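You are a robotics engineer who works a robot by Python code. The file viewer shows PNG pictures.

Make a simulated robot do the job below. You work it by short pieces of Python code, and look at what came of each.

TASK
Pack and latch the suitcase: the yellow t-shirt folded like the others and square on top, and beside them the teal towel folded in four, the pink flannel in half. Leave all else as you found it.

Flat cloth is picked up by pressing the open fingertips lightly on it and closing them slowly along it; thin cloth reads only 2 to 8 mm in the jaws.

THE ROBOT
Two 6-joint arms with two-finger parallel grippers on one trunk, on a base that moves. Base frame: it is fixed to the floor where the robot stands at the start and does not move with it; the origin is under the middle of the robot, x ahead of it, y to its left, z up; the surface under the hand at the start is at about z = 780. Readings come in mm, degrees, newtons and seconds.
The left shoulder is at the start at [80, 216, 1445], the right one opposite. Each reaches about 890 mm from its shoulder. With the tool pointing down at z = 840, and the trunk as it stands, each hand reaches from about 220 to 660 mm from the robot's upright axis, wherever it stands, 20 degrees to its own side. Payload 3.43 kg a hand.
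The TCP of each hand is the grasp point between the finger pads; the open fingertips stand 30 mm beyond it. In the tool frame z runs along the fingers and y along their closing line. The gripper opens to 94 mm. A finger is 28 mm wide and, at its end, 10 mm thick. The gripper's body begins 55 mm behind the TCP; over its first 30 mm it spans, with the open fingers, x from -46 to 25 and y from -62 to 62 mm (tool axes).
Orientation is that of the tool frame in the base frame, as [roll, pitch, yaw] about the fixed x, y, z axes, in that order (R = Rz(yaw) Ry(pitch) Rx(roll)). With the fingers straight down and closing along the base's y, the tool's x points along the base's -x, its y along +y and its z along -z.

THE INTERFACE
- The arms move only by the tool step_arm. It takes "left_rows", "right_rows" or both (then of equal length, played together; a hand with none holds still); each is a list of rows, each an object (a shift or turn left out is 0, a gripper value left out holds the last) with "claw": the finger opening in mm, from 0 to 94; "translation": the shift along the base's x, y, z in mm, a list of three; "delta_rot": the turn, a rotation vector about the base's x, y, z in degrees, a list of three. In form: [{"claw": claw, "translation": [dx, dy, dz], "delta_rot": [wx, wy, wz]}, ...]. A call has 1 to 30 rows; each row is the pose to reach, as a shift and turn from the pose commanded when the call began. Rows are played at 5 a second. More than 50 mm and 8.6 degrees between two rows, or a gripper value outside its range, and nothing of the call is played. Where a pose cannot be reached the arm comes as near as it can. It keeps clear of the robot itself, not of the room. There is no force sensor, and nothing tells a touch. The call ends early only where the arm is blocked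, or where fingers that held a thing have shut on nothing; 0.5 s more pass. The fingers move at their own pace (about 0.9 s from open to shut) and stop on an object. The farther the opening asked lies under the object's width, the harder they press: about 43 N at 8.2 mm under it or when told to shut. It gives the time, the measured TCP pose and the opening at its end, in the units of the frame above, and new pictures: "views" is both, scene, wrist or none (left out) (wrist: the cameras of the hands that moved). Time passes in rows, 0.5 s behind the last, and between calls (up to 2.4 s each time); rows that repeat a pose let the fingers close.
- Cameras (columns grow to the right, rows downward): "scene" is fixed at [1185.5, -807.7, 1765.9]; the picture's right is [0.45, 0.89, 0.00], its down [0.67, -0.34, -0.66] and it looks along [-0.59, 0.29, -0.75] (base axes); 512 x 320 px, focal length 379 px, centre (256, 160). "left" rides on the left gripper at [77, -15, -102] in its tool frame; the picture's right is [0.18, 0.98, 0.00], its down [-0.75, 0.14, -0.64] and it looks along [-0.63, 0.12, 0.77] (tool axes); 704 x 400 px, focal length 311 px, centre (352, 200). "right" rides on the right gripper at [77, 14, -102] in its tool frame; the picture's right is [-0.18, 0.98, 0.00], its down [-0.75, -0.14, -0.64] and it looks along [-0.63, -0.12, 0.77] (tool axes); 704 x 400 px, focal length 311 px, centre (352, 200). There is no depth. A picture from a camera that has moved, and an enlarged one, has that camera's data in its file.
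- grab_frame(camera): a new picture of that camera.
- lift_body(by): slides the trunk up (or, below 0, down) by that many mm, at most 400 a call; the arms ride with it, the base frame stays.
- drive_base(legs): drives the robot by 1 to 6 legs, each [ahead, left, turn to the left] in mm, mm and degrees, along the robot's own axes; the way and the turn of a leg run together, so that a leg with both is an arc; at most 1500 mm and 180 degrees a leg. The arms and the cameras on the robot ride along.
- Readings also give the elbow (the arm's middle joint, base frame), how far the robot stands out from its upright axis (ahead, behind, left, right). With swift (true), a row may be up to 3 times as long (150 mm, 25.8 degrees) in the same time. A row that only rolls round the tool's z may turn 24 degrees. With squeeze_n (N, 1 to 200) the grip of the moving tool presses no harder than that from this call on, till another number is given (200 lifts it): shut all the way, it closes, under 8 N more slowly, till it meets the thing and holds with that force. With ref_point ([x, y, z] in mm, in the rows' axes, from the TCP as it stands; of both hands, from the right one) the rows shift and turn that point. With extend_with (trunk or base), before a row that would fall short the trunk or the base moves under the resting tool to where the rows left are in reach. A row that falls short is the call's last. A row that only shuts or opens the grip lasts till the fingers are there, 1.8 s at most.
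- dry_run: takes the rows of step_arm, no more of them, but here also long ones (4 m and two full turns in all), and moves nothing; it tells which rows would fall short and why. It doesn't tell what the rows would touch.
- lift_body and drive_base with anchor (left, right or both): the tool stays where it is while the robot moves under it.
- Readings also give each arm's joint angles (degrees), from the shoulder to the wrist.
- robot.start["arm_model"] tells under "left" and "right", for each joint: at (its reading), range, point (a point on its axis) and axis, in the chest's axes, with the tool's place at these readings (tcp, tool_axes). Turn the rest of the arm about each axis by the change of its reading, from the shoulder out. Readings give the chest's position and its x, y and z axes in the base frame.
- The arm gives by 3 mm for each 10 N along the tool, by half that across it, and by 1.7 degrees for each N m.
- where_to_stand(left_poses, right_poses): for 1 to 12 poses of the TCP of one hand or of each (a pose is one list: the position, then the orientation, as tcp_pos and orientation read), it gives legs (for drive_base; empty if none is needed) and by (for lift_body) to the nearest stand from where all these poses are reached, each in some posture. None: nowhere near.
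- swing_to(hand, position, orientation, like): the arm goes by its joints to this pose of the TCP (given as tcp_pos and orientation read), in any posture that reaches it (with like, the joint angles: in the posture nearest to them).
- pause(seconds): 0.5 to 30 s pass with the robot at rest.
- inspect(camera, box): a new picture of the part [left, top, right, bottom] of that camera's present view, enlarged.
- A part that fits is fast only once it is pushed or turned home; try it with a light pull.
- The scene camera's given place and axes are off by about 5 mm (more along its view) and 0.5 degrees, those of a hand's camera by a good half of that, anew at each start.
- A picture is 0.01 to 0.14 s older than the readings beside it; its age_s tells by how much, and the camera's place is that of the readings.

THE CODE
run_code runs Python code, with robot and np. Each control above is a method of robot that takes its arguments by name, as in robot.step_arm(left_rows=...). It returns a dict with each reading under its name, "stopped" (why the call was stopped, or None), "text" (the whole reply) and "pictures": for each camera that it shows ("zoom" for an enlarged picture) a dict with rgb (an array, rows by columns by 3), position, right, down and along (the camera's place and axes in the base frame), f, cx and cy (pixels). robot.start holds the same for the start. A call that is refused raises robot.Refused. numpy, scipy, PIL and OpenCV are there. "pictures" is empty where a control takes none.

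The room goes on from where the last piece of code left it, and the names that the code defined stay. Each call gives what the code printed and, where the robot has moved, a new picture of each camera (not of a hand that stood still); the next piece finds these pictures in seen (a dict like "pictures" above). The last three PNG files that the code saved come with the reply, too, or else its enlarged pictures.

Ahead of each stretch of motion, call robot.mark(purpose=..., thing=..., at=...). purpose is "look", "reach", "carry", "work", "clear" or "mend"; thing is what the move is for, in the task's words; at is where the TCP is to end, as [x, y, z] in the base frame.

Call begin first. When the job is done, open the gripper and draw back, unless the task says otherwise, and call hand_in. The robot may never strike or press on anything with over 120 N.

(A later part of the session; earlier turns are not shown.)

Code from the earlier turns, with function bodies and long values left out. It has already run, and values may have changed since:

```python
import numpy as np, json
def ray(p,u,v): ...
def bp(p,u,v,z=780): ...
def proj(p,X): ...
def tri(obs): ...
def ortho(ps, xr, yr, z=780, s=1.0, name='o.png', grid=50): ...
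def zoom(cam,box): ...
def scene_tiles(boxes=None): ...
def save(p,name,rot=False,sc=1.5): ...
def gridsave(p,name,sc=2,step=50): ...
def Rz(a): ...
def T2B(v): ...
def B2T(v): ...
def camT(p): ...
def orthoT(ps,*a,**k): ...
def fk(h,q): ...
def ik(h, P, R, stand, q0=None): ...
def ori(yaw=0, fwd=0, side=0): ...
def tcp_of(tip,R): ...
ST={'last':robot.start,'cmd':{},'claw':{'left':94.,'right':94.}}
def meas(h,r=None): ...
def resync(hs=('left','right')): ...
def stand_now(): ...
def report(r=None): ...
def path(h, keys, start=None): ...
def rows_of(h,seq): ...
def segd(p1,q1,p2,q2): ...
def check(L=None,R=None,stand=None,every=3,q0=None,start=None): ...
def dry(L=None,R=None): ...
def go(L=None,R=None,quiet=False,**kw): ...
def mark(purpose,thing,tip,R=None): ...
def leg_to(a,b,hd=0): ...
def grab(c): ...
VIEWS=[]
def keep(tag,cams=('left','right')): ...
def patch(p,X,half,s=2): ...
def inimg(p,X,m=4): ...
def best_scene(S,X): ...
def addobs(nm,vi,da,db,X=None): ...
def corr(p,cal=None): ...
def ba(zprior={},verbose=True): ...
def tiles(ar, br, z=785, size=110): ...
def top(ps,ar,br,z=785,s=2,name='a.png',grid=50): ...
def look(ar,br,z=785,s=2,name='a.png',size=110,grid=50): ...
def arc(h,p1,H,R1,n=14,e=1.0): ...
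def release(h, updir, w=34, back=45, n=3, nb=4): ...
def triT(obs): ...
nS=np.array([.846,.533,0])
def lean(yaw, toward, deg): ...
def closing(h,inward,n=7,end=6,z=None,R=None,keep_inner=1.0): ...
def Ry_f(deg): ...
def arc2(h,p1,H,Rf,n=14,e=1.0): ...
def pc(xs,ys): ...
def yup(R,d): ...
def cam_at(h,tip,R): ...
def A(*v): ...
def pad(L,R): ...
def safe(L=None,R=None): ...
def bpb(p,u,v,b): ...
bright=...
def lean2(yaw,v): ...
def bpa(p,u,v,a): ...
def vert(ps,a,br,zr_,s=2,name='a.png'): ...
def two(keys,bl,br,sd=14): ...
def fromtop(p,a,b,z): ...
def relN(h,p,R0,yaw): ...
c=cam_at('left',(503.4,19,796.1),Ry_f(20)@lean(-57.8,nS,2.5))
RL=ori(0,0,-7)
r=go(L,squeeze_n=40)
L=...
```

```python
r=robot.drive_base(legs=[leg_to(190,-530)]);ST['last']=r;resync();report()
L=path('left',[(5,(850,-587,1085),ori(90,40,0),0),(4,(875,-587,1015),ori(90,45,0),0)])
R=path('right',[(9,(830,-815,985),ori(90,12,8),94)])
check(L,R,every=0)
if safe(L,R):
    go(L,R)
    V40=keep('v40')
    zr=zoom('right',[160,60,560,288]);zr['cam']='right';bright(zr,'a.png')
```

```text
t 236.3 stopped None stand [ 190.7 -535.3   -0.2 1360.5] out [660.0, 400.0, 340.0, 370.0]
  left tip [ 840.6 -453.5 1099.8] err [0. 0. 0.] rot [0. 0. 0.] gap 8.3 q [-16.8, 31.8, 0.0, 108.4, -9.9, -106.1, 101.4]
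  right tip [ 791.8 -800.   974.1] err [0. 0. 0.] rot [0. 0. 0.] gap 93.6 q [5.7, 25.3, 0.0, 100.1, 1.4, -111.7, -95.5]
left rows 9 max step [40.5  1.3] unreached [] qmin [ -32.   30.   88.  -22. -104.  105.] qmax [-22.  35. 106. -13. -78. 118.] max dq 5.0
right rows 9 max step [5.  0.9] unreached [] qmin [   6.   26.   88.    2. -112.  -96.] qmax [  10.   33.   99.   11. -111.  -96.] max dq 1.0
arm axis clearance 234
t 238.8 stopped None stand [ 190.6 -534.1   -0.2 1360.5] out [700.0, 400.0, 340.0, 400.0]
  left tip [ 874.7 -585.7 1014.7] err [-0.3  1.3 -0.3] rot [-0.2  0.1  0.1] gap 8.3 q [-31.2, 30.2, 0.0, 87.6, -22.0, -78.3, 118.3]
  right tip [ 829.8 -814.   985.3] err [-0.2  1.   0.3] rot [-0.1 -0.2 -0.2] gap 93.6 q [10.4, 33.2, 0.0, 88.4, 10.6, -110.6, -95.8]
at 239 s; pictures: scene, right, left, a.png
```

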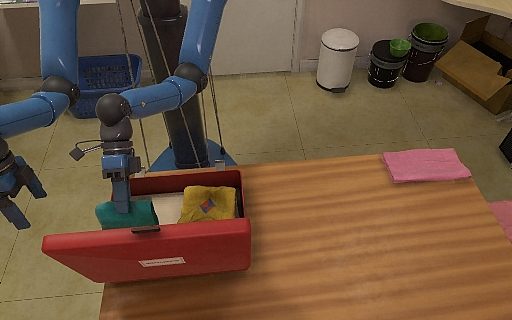

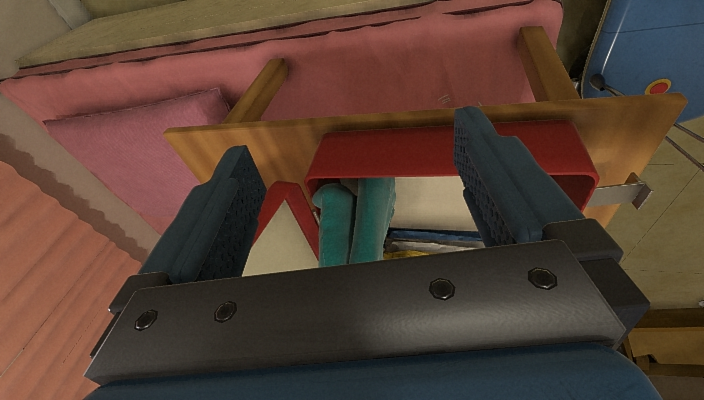

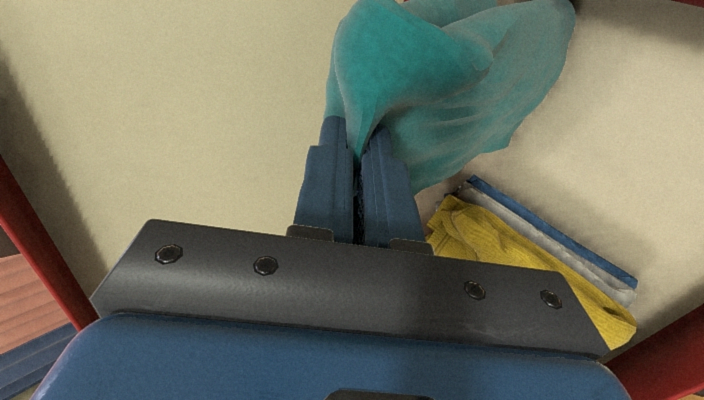

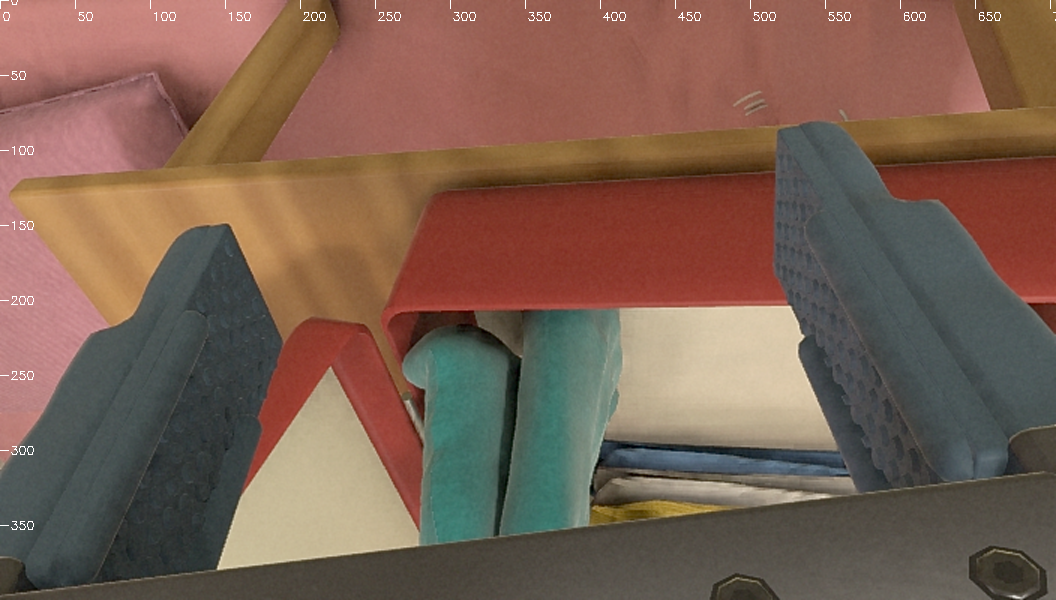

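```python
L=path('left',[(3,(922,-587,1008),ori(90,34,0),0),(2,(922,-587,980),ori(90,30,0),0),(4,(840,-587,955),ori(90,18,0),0),(4,(762,-587,900),ori(90,14,0),0)])
R=path('right',[(13,(820,-765,1000),ori(90,14,0),94)])
check(L,R,every=0)
if safe(L,R):
    mark('carry','teal towel',(712,-587,808))
    go(L,R)
    V41=keep('v41')
    zr=zoom('right',[200,60,560,265]);zr['cam']='right';bright(zr,'a.png')
```

```text
left rows 13 max step [25.9  3.7] unreached [] qmin [-32.  27.  61. -19. -98. 116.] qmax [-26.  45.  83.  -7. -79. 120.] max dq 7.0
right rows 13 max step [4.4 0.6] unreached [] qmin [   2.   31.   89.    0. -113.  -96.] qmax [  10.   33.   96.   10. -111.  -92.] max dq 1.0
arm axis clearance 185
t 243.7 stopped None stand [ 190.6 -534.2   -0.2 1360.5] out [690.0, 400.0, 340.0, 360.0]
  left tip [ 761.9 -585.6  899.9] err [-0.1  1.4 -0.1] rot [ 0.2 -0.2 -0. ] gap 7.9 q [-31.5, 27.0, 0.0, 82.9, -7.7, -97.8, 119.9]
  right tip [ 820.1 -764.9 1000.8] err [0.1 0.1 0.8] rot [ 0.1 -0.1  0.2] gap 93.6 q [1.6, 30.7, 0.0, 96.1, 0.6, -112.8, -91.7]
at 244 s; pictures: scene, right, left, a.png
```

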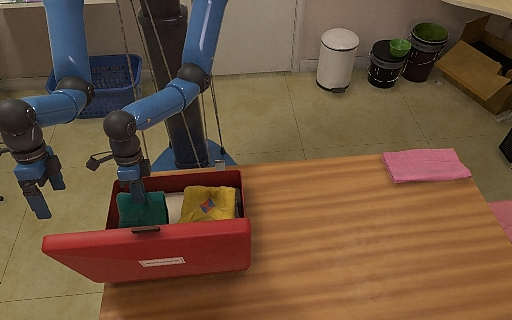

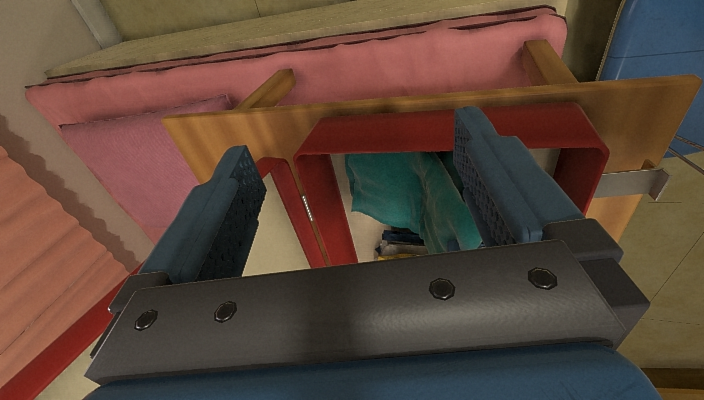

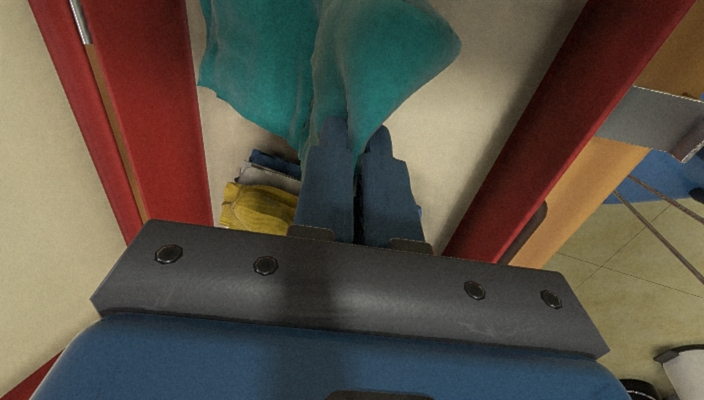

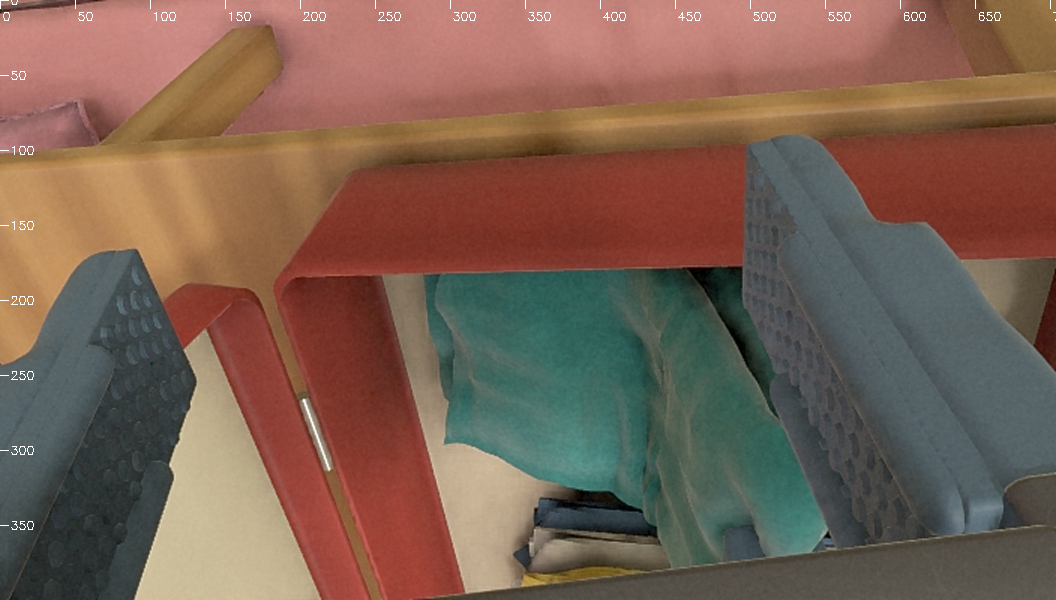

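```python
import inspect as _i
report()
pr=grab('right'); pl=grab('left')
bright(pr,'r.png'); bright(pl,'l.png')
```

```text
t 243.7 stopped None stand [ 190.6 -534.2   -0.2 1360.5] out [690.0, 400.0, 340.0, 360.0]
  left tip [ 761.9 -585.6  899.9] err [-0.1  1.4 -0.1] rot [ 0.2 -0.2 -0. ] gap 7.9 q [-31.5, 27.0, 0.0, 82.9, -7.7, -97.8, 119.9]
  right tip [ 820.1 -764.9 1000.8] err [0.1 0.1 0.8] rot [ 0.1 -0.1  0.2] gap 93.6 q [1.6, 30.7, 0.0, 96.1, 0.6, -112.8, -91.7]
at 246 s; pictures: r.png, l.png
```

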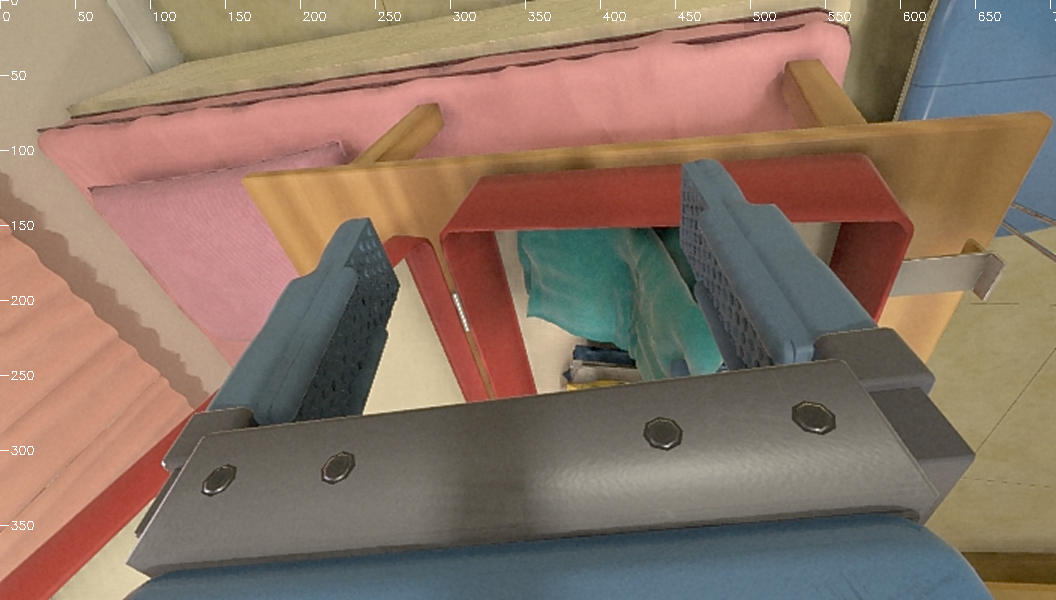

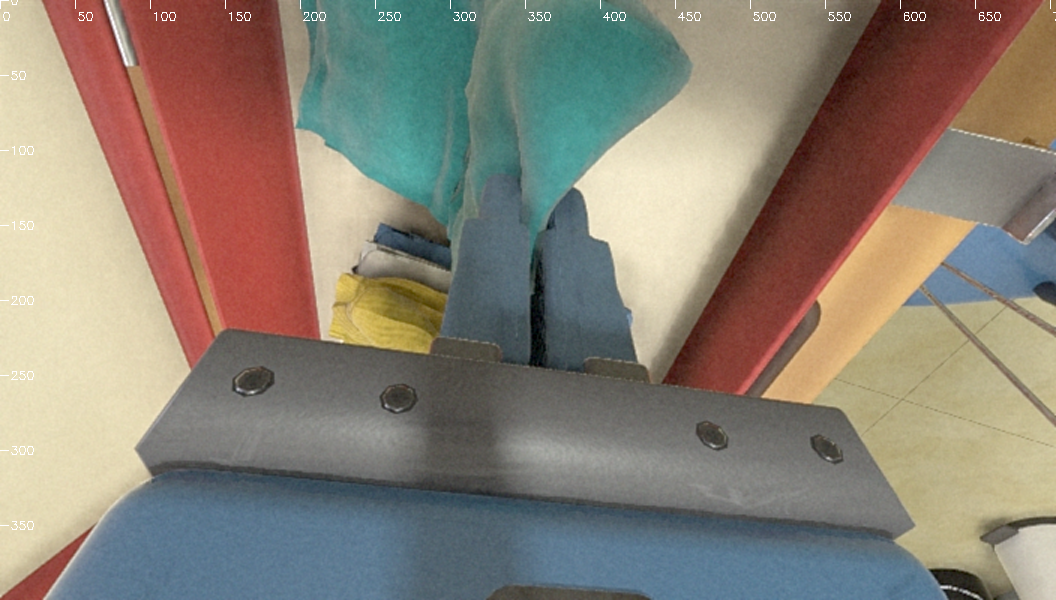

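```python
L=path('left',[(3,A(738,-587,868),ori(90,13,0),None),(3,A(722,-587,838),ori(90,11,0),None),(3,A(716,-587,811),ori(90,9,0),None)])
check(L,every=0)
if safe(L):
    mark('carry','teal towel',L[-1][0],L[-1][1]); go(L)
    d=keep('towel_down'); bright(d['right'],'r.png'); bright(d['left'],'l.png')
    top([d['left'],d['right']],(620,960),(-720,-420),z=795,s=2,name='a.png')
```

```text
left rows 9 max step [14.   0.7] unreached [] qmin [-33.  22.  76.  -7. -97. 121.] qmax [-32.  26.  83.  -5. -90. 123.] max dq 2.0
t 248.3 stopped None stand [ 190.3 -534.1   -0.2 1360.5] out [680.0, 400.0, 340.0, 360.0]
  left tip [ 715.6 -585.6  811.9] err [-0.4  1.4  0.9] rot [0.1 0.2 0. ] gap 7.9 q [-33.0, 21.7, 0.0, 76.1, -4.9, -90.5, 122.9]
  right tip [ 819.1 -764.7 1000.7] err [-0.9  0.3  0.7] rot [ 0.1 -0.1  0.2] gap 93.6 q [1.5, 30.6, 0.0, 96.3, 0.6, -112.8, -91.7]
at 248 s; pictures: scene, left, r.png, l.png, a.png
```

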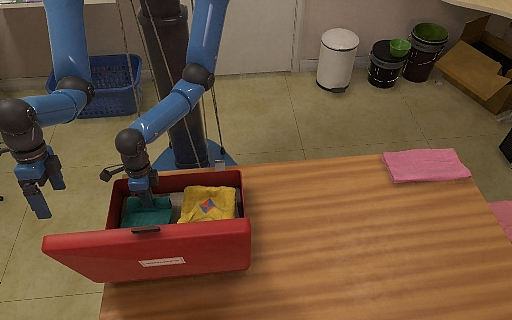

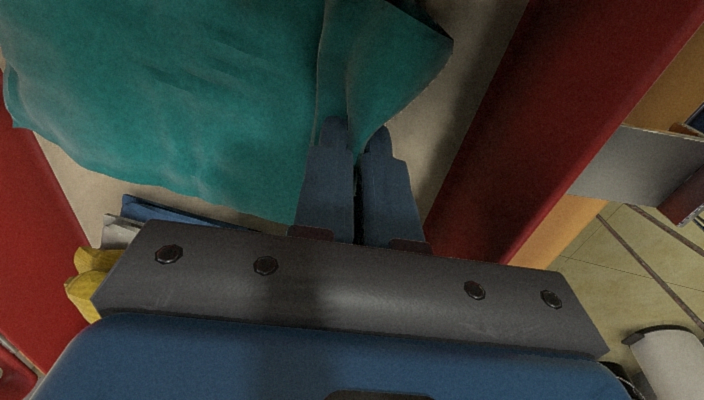

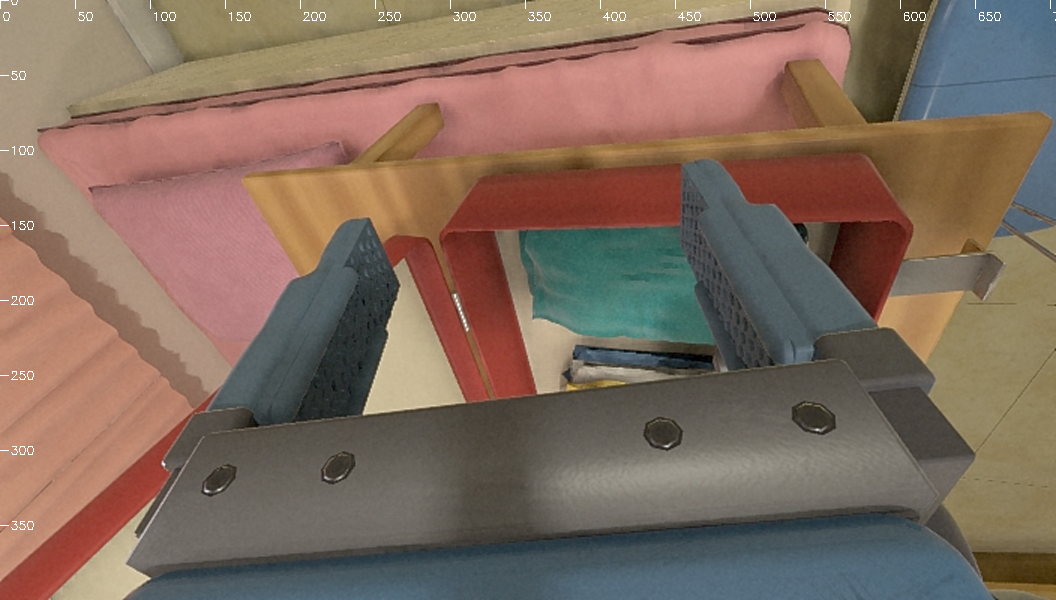

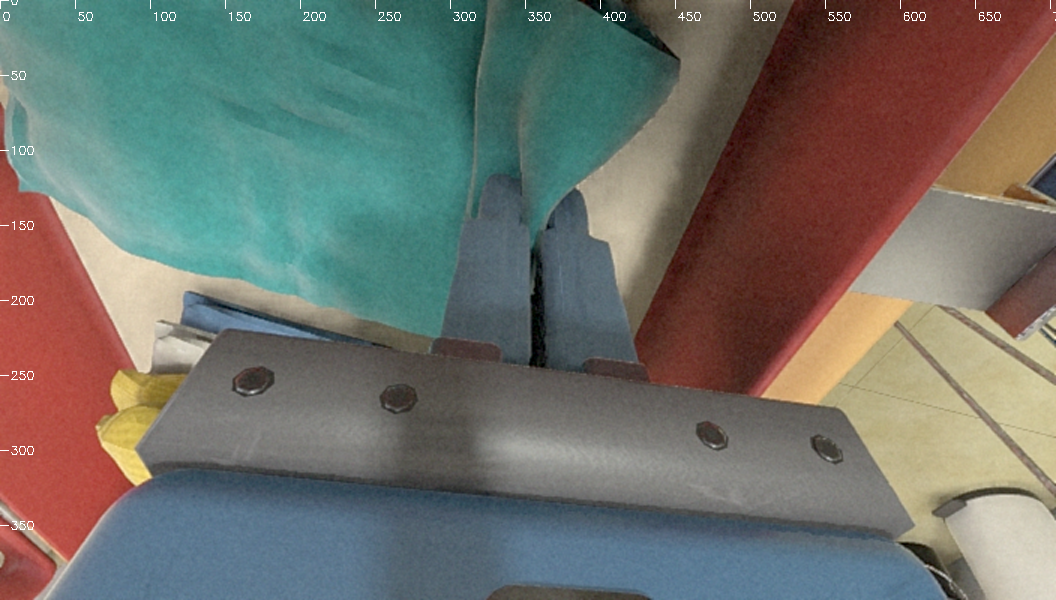

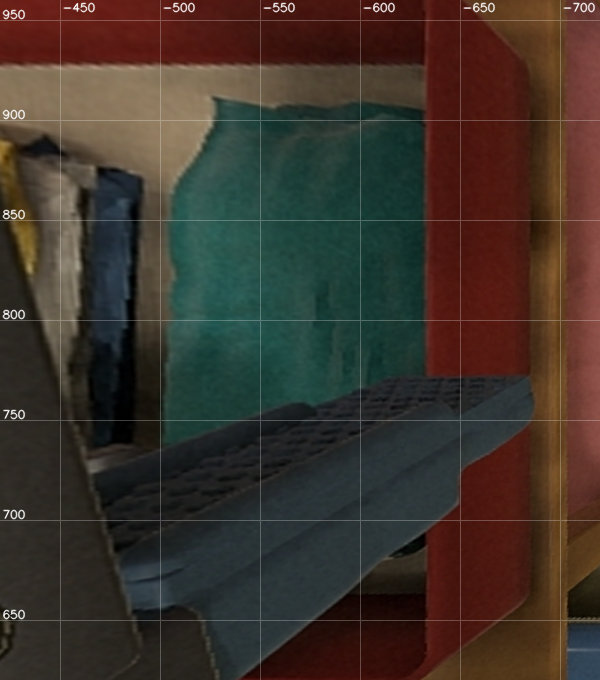

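```python
z=zoom('scene',[105,165,205,240]); bright(z,'s.png',sc=1.5)
z2=zoom('left',[250,0,520,250]); bright(z2,'l.png',sc=1.2)
top([d['left']],(620,960),(-720,-420),z=800,s=2,name='a.png')
```

```text
at 248 s; pictures: s.png, l.png, a.png
```

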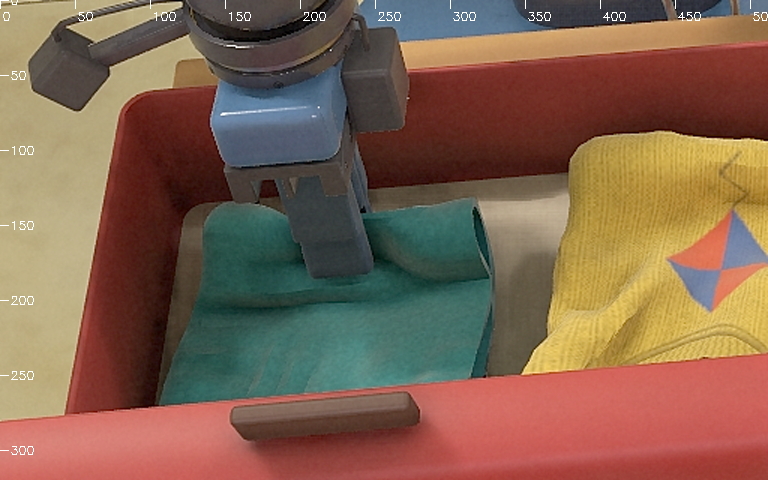

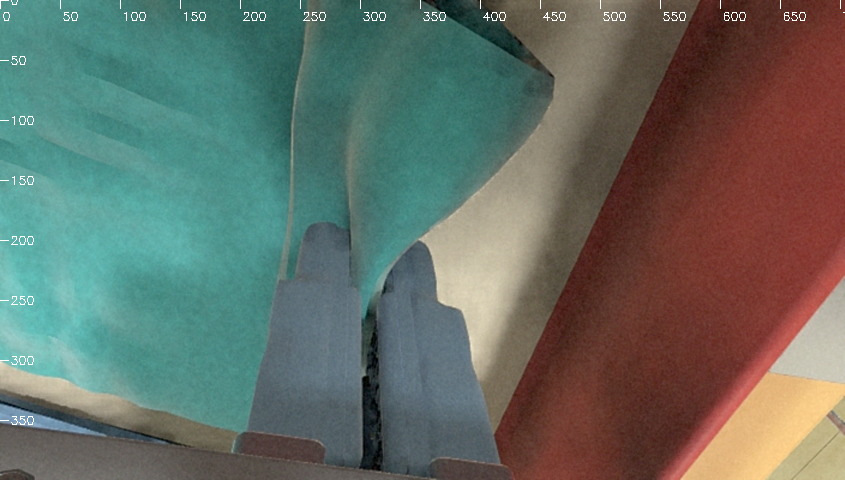

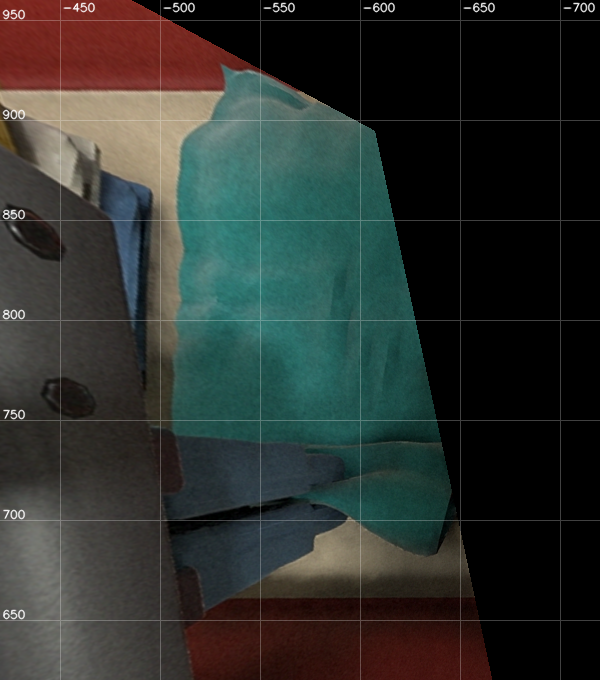

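```python
print(triT([(d['right'],533/1.5,318/1.5),(d['left'],18/1.5,190/1.5)]))
z1=zoom('right',[325,140,425,240]); bright(z1,'r.png',sc=1.5)
z2=zoom('left',[0,0,160,180]); bright(z2,'l.png',sc=1.5)
```

```text
(array([ 902.23228284, -547.24880952,  816.66885281]), [array([-0.1,  0.7]), array([ 0.7, -1.7])])
at 248 s; pictures: r.png, l.png
```

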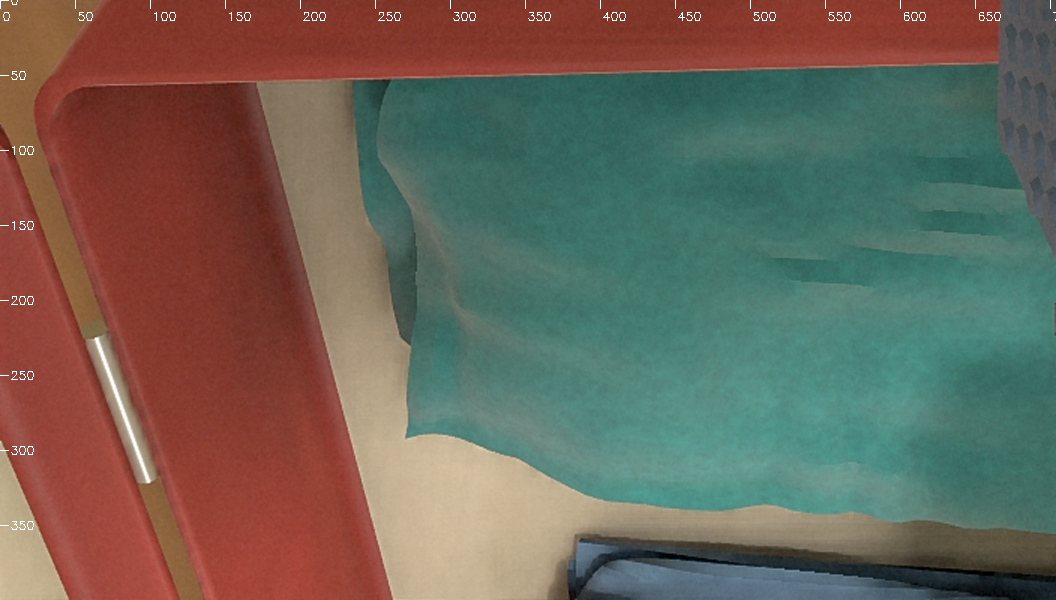

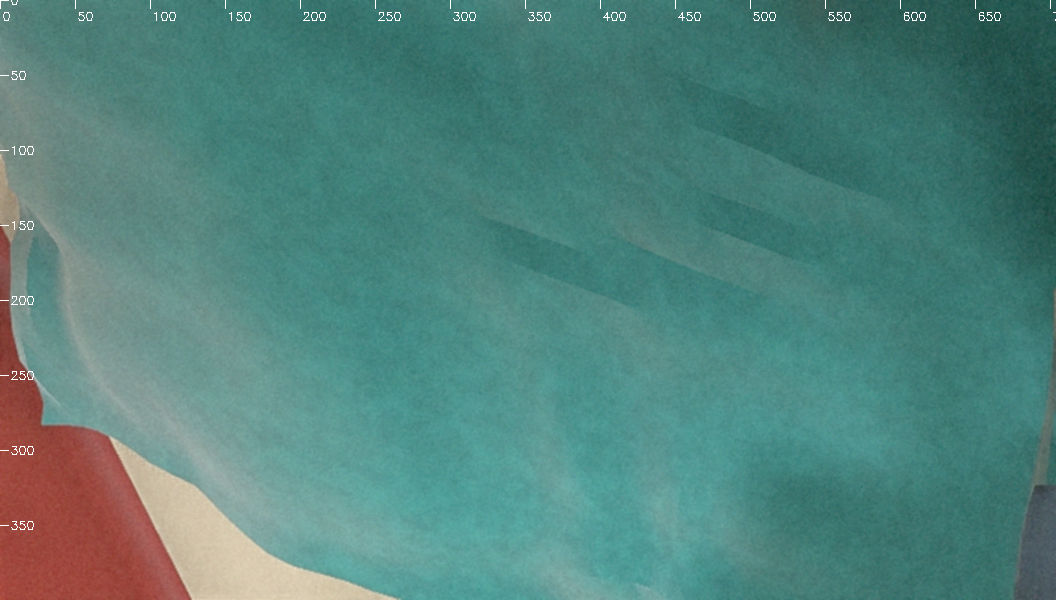

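```python
print([(i,v.get('tag'),v['cam'],np.round(v['tool'][0]).tolist()) for i,v in enumerate(VIEWS)][-10:])
from PIL import Image
ims=[]
for v in VIEWS[-8:-2]:
    im=np.clip((v['rgb']/255.)**.7*290,0,255).astype(np.uint8); ims.append(im)
Image.fromarray(np.vstack([np.hstack(ims[i:i+2]) for i in range(0,6,2)])).save('a.png')
```

```text
[(78, 'v38', 'left', [806.0, -172.0, 809.0]), (79, 'v38', 'right', [791.0, -547.0, 974.0]), (80, 'v39', 'left', [805.0, -159.0, 872.0]), (81, 'v39', 'right', [791.0, -547.0, 974.0]), (82, 'v40', 'left', [875.0, -586.0, 1015.0]), (83, 'v40', 'right', [830.0, -814.0, 985.0]), (84, 'v41', 'left', [762.0, -586.0, 900.0]), (85, 'v41', 'right', [820.0, -765.0, 1001.0]), (86, 'towel_down', 'left', [716.0, -586.0, 812.0]), (87, 'towel_down', 'right', [819.0, -765.0, 1001.0])]
at 248 s; pictures: a.png
```

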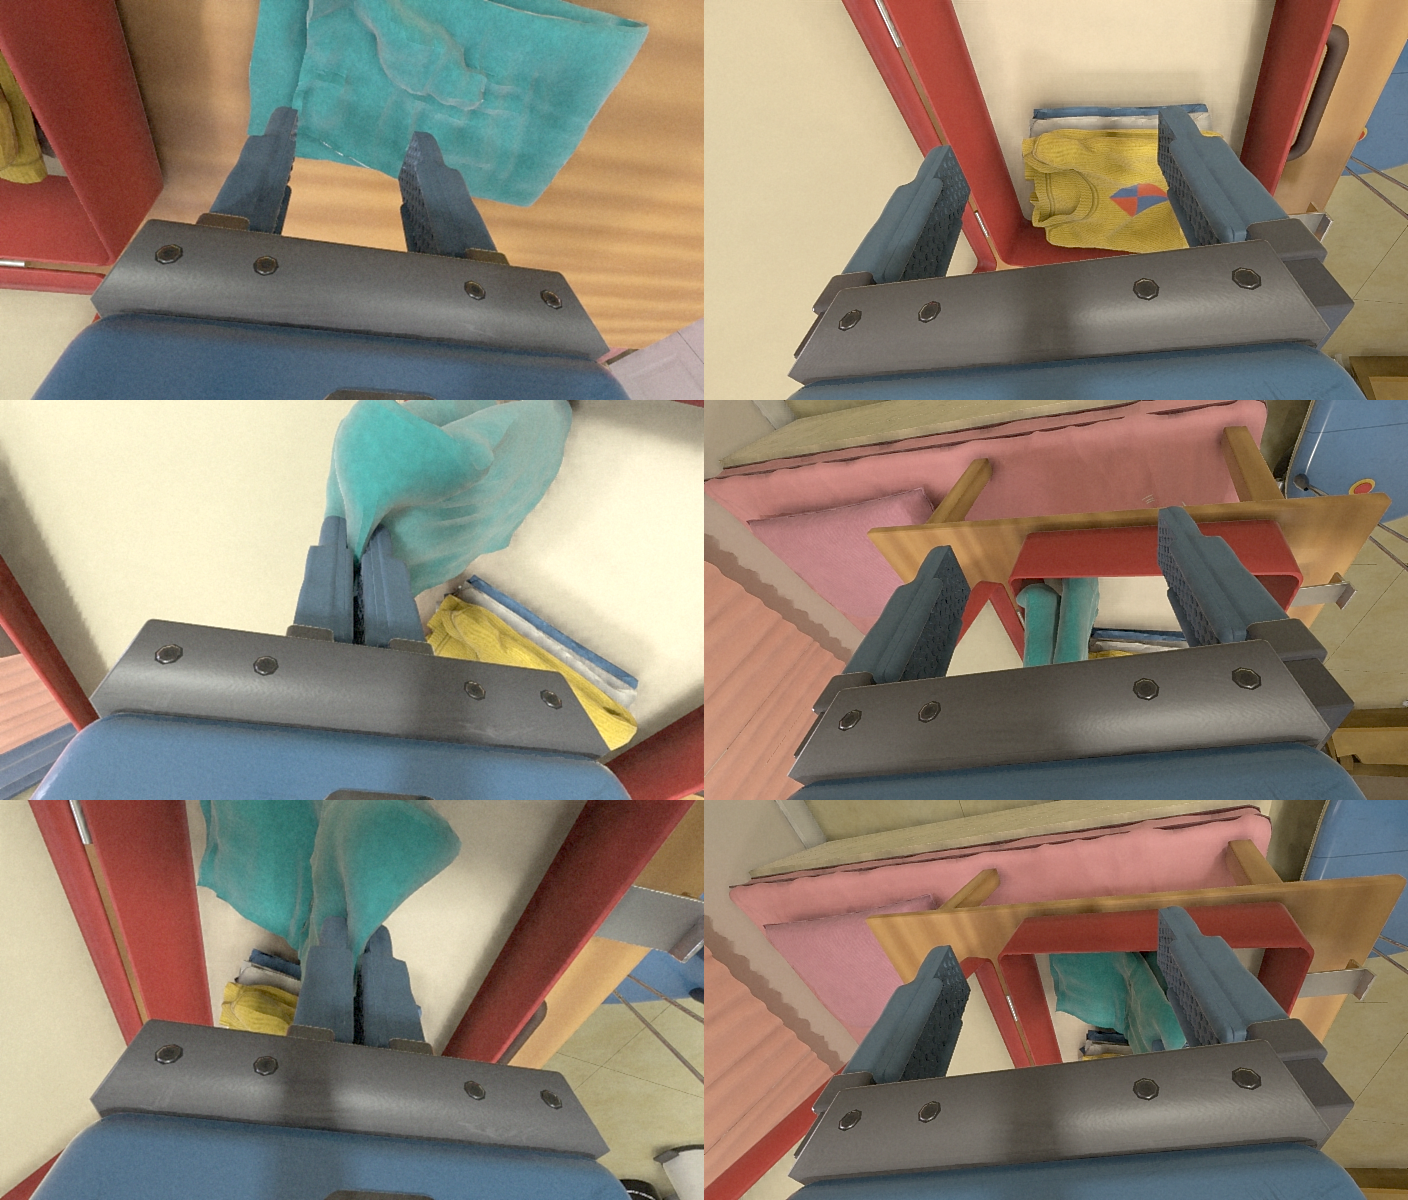

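```python
import cv2
from scipy.ndimage import map_coordinates,gaussian_filter,uniform_filter
zr=zoom('right',[335,140,485,240]); zr['cam']='right'
zl=zoom('left',[0,0,330,240]); zl['cam']='left'
def samp(p,AA,BB,z):
    c=camT(corr(p));P=np.stack([AA,BB,np.full_like(AA,z)],-1)-c['position']
    w=P@c['along'];u=P@c['right']/w*c['f']+c['cx'];v=P@c['down']/w*c['f']+c['cy']
    g=p['rgb'].astype(float)
    return np.stack([map_coordinates(g[...,k],[v-.5,u-.5],order=1,cval=np.nan) for k in range(3)],-1)
AA,BB=np.meshgrid(np.arange(930,730,-1.),np.arange(-490,-660,-1.),indexing='ij')
rows=[]
for z in (795,803,811,819,827):
    a=samp(zl,AA,BB,z);b=samp(zr,AA,BB,z)
    f=lambda x:np.clip((np.nan_to_num(x)/255)**.7*420-40,0,255).astype(np.uint8)
    rows.append(np.vstack([f(a),f(b)]))
Image.fromarray(cv2.resize(np.hstack(rows),None,fx=1.8,fy=1.8)).save('a.png')
bright(zr,'r.png');bright(zl,'l.png')
```

```text
at 248 s; pictures: a.png, r.png, l.png
```

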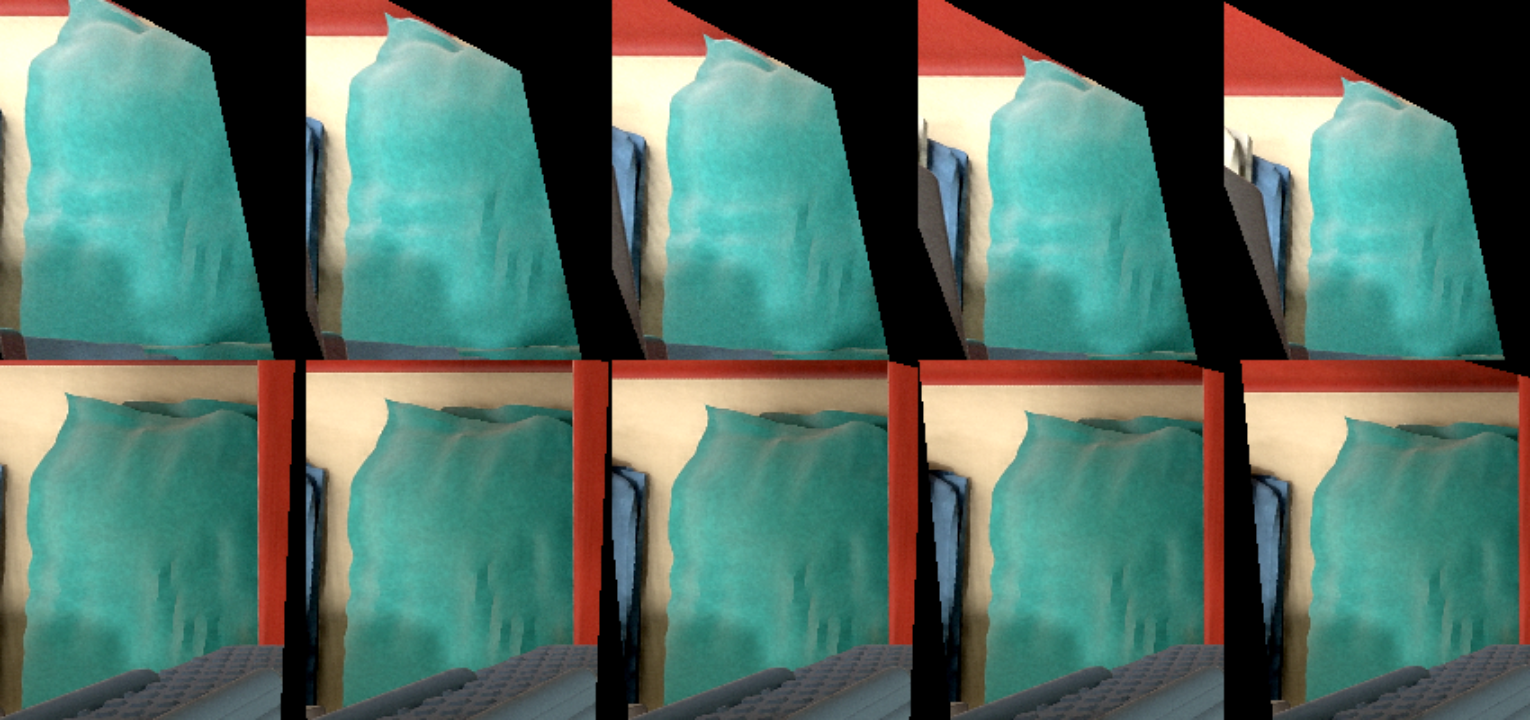

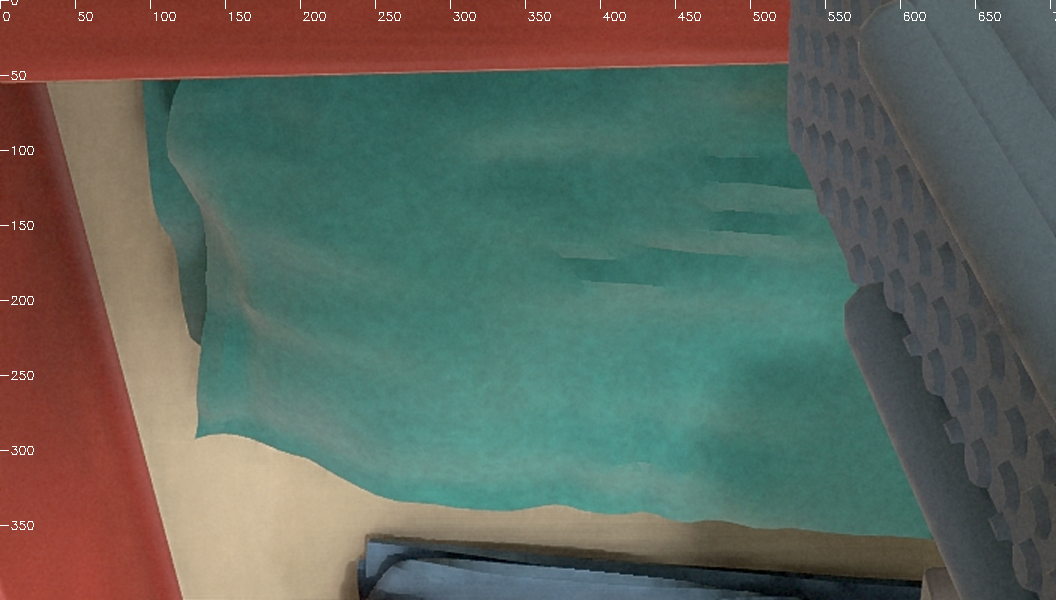

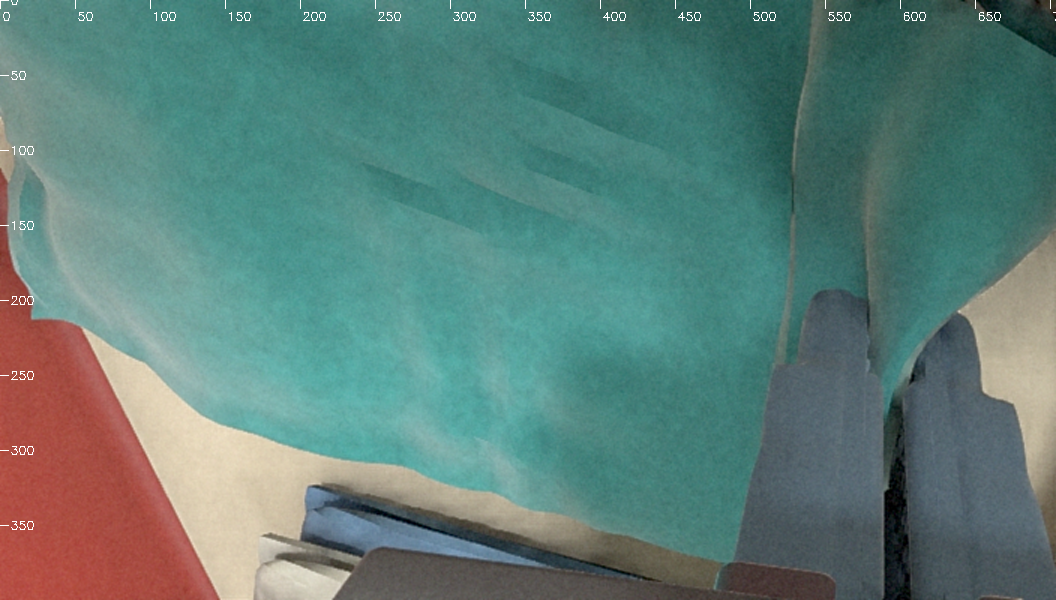

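```python
def hsweep(p1,p2,ar,br,zs,win=21,name='a.png'):
    AA,BB=np.meshgrid(np.arange(ar[1],ar[0],-1.),np.arange(br[1],br[0],-1.),indexing='ij');S=[]
    for z in zs:
        g=[]
        for p in(p1,p2):
            x=samp(p,AA,BB,z).sum(-1);m=np.isnan(x);x=np.log(np.nan_to_num(x,nan=100)+5);x=gaussian_filter(x,1.2)-gaussian_filter(x,6);x[m]=0;g.append(x)
        n=uniform_filter(g[0]*g[1],win)/np.sqrt(np.maximum(uniform_filter(g[0]**2,win)*uniform_filter(g[1]**2,win),1e-14));S.append(n)
    S=np.array(S);Z=np.array(zs)[S.argmax(0)];C=S.max(0)
    print('      b',np.round(BB[0,10::20]).astype(int))
    for i in range(10,AA.shape[0],15): print('a',int(AA[i,0]),' '.join('%4d'%Z[i,j] if C[i,j]>.6 else '   .' for j in range(10,AA.shape[1],20)))
    return Z,C
print([(i,v.get('tag'),v['cam'],np.round(v['tool'][0]).tolist()) for i,v in enumerate(VIEWS)][-18:-8])
_=hsweep(VIEWS[78],VIEWS[80],(640,860),(-290,-40),list(range(780,835,2)))
_=hsweep(zl,zr,(740,920),(-660,-490),list(range(780,845,2)))
_=hsweep(VIEWS[84],VIEWS[86],(800,930),(-660,-490),list(range(780,845,2)))
```

```text
[(70, 'v34', 'left', [836.0, 238.0, 800.0]), (71, 'v34', 'right', [833.0, -197.0, 799.0]), (72, 'v35', 'left', [888.0, 238.0, 857.0]), (73, 'v35', 'right', [885.0, -197.0, 857.0]), (74, 'v36', 'left', [816.0, 238.0, 829.0]), (75, 'v36', 'right', [789.0, -300.0, 974.0]), (76, 'v37', 'left', [816.0, -128.0, 905.0]), (77, 'v37', 'right', [791.0, -548.0, 974.0]), (78, 'v38', 'left', [806.0, -172.0, 809.0]), (79, 'v38', 'right', [791.0, -547.0, 974.0])]
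      b [ -50  -70  -90 -110 -130 -150 -170 -190 -210 -230 -250 -270]
a 850    .    .    .    .    .    .    .    .    .    .  832    .
a 835  808  810    .    .    .    .    .  808    .  802  780    .
a 820  808  812    .  808    .    .    .    .    .  816  780    .
a 805  810  808  810    .  808    .    .    .    .  822  780    .
a 790  808  806    .    .    .    .    .    .    .    .  784    .
a 775  806  806  806    .    .    .    .    .    .  788    .    .
a 760  780  788  780  780  788    .    .    .    .    .    .    .
a 745  834  818  798  780    .    .    .    .    .    .    .    .
a 730  834  820  804    .    .    .    .    .    .    .    .    .
a 715    .    .    .    .    .    .    .    .    .    .    .    .
a 700    .    .    .    .    .    .    .    .    .    .    .    .
a 685    .    .    .    .    .    .    .    .    .    .    .    .
a 670    .    .    .    .    .    .    .    .    .    .    .    .
a 655    .    .    .    .    .    .    .    .    .    .    .    .
      b [-500 -520 -540 -560 -580 -600 -620 -640]
a 910  800  834    .    .    .    .    .    .
a 895    .    .    .    .    .    .    .    .
a 880    .    .  818    .    .    .    .    .
a 865  794    .  824  822  818    .    .    .
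a 850  796  808  816  824  826  826    .    .
a 835  796  810  826  838  826    .  800    .
a 820  798  812  826  844  814  818  802    .
a 805  798  810  826  844  812  814  806    .
a 790  798  818  814  812  812  814    .    .
a 775  798  800  808  810  808  814  814    .
a 760  800  802  822  840    .    .    .    .
a 745  788  780  822  842    .    .    .    .
      b [-500 -520 -540 -560 -580 -600 -620 -640]
a 920  790  792    .    .    .    .    .    .
a 905  798    .    .    .    .  780    .    .
a 890    .    .  780    .    .  796    .    .
a 875  808    .    .    .  816  794  810    .
a 860  798  820  822    .    .  804  818    .
a 845  804    .  820    .    .    .  828    .
a 830  804    .  788  794    .    .  838    .
a 815    .    .  782    .    .    .  810  844
at 248 s; pictures: none, as the robot has not moved
```

```python
def crop(p,box,sc,g=.6,k=330):
    im=np.clip((p['rgb']/255.)**g*k,0,255).astype(np.uint8)[box[1]:box[3],box[0]:box[2]]
    return cv2.resize(im,None,fx=sc,fy=sc,interpolation=cv2.INTER_CUBIC)
Image.fromarray(np.hstack([crop(VIEWS[84],(180,0,480,200),3),crop(VIEWS[85],(330,140,490,260),5)])).save('a.png')
Image.fromarray(np.hstack([crop(VIEWS[82],(300,0,600,200),3),crop(VIEWS[83],(290,160,450,280),5)])).save('b.png')
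for i in (82,83,84,85):
    c=camT(corr(VIEWS[i]));print(i,np.round(c['position']),np.round(VIEWS[i]['tool'][1][:,2],2))
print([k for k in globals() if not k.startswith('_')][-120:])
```

```text
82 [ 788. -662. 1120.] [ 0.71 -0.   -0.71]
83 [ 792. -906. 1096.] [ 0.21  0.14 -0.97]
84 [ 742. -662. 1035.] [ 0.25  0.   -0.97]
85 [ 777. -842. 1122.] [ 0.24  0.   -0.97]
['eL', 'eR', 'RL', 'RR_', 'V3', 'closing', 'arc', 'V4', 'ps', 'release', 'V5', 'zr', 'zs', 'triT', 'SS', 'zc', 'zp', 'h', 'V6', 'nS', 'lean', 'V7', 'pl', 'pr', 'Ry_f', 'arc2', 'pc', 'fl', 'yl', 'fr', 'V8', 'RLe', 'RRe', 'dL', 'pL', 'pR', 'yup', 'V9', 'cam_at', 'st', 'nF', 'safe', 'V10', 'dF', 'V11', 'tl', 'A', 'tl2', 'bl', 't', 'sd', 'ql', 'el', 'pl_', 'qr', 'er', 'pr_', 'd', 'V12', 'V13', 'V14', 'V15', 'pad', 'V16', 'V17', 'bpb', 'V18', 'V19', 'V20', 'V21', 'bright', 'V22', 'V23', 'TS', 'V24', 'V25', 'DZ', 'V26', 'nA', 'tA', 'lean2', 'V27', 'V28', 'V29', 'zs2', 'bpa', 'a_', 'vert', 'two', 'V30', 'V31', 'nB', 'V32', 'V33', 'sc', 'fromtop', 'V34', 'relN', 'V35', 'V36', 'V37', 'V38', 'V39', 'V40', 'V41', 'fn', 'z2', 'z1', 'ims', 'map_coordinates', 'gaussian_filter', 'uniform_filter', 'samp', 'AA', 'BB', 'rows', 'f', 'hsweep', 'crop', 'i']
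at 248 s; pictures: a.png, b.png
```

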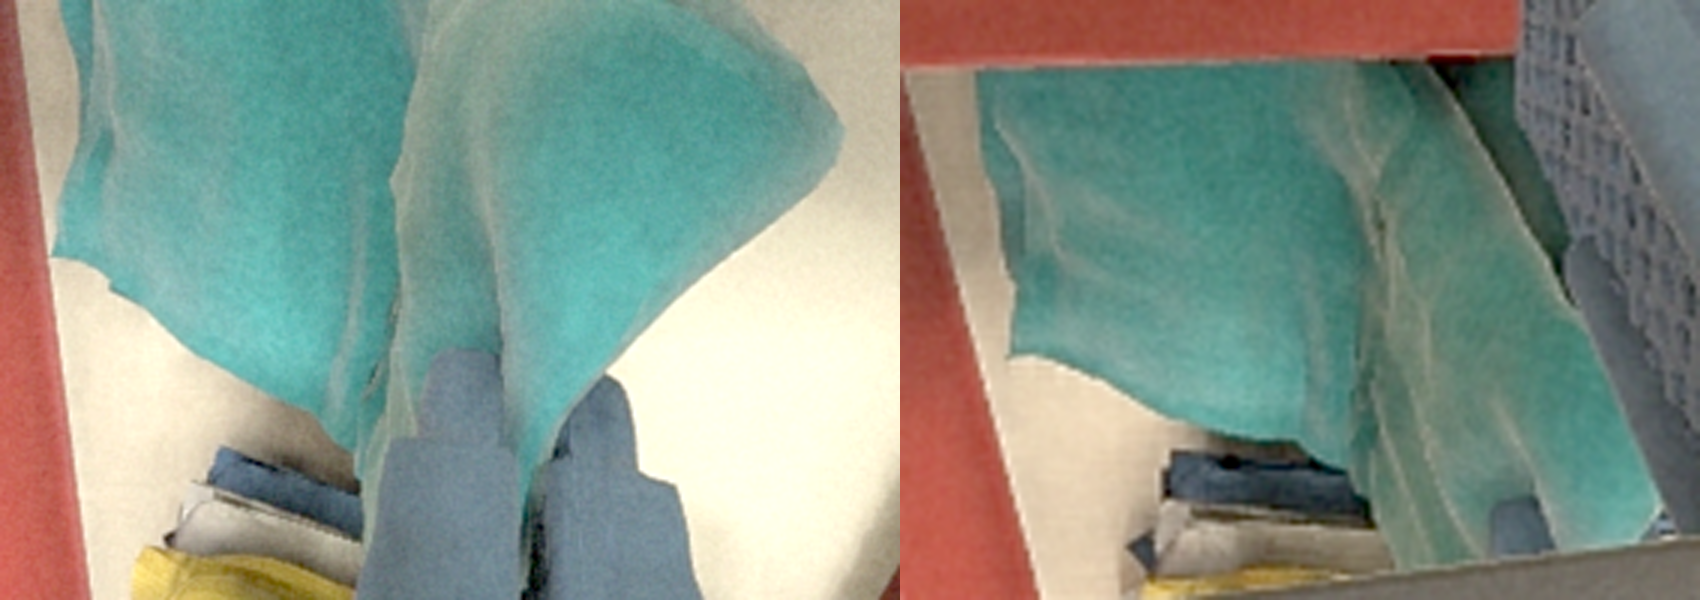

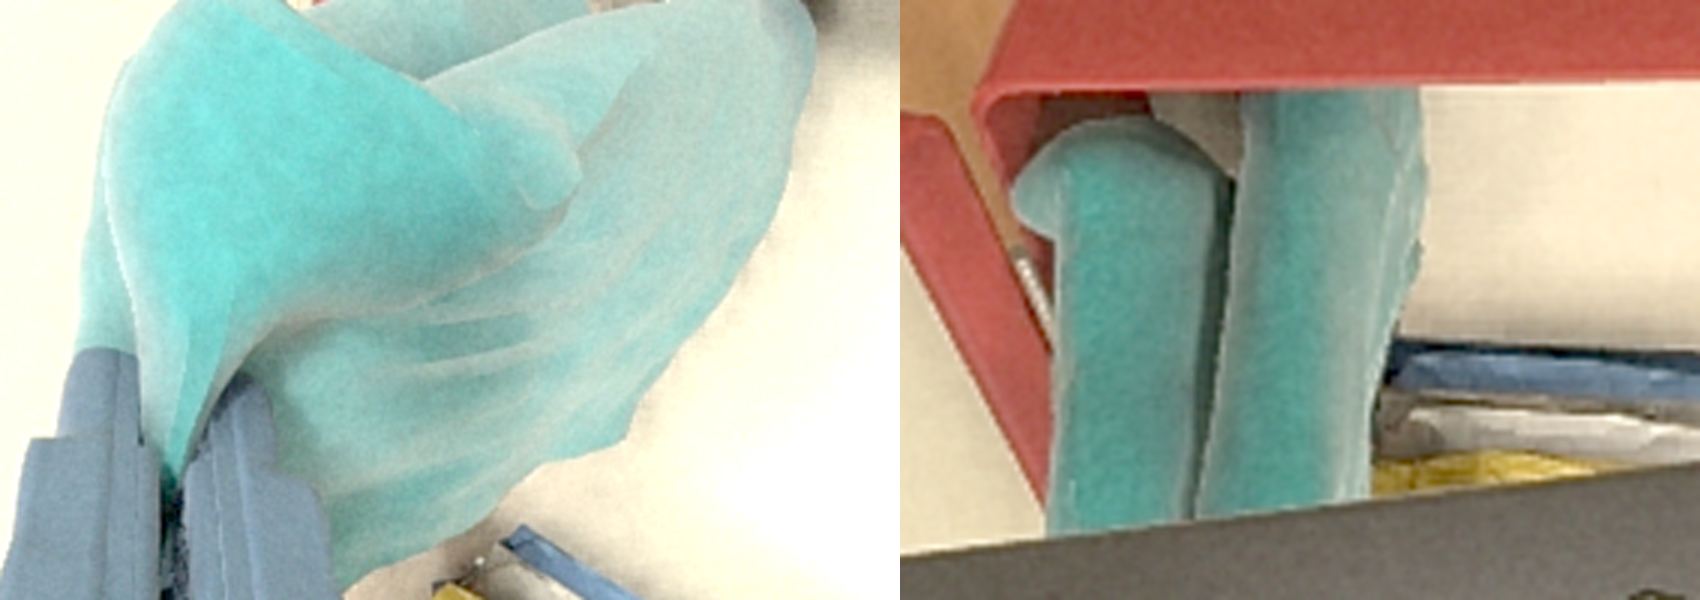

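```python
b=-586
L=path('left',[(3,A(745,b,872),ori(90,14,0),None),(3,A(792,b,940),ori(90,23,0),None),(3,A(850,b,1005),ori(90,33,0),None),(3,A(895,b,1065),ori(90,42,0),None),(3,A(930,b,1084),ori(90,46,0),None),(4,A(962,b,1082),ori(90,48,0),None)])
o=check(L,[(ST['cmd']['right'][0],ST['cmd']['right'][1],94)]*len(L),every=4)
print(safe(L))
```

```text
l 0 [ 724. -587.  831.] [-33.  22.  79.  -6. -92. 123.] elbow [ 413. -412. 1039.]
   l 4 [ 775. -586.  917.] [-32.  26.  86. -11. -95. 120.] elbow [ 434. -422. 1052.]
   l 8 [ 850. -586. 1005.] [-30.  33.  86. -16. -90. 116.] elbow [ 468. -436. 1078.]
   l 12 [ 908. -586. 1074.] [-29.  39.  83. -20. -84. 114.] elbow [ 496. -445. 1104.]
   l 16 [ 948. -586. 1084.] [-28.  43.  76. -21. -76. 115.] elbow [ 515. -448. 1123.]
   l 18 [ 962. -586. 1082.] [-27.  45.  72. -21. -73. 115.] elbow [ 521. -448. 1129.]
left rows 19 max step [28.1  3.3] unreached [] qmin [-33.  22.  72. -21. -95. 114.] qmax [-27.  45.  87.  -6. -73. 123.] max dq 2.0
   r 0 [ 820. -765. 1000.] [   2.   31.   96.    0. -113.  -92.] elbow [ 486. -757. 1068.]
   r 4 [ 820. -765. 1000.] [   2.   31.   96.    0. -113.  -92.] elbow [ 486. -757. 1068.]
   r 8 [ 820. -765. 1000.] [   2.   31.   96.    0. -113.  -92.] elbow [ 486. -757. 1068.]
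   r 12 [ 820. -765. 1000.] [   2.   31.   96.    0. -113.  -92.] elbow [ 486. -757. 1068.]
   r 16 [ 820. -765. 1000.] [   2.   31.   96.    0. -113.  -92.] elbow [ 486. -757. 1068.]
   r 18 [ 820. -765. 1000.] [   2.   31.   96.    0. -113.  -92.] elbow [ 486. -757. 1068.]
right rows 19 max step [0 0] unreached [] qmin [   2.   31.   96.    0. -113.  -92.] qmax [   2.   31.   96.    0. -113.  -92.] max dq 0.0
arm axis clearance 178
True
at 248 s; pictures: scene
```

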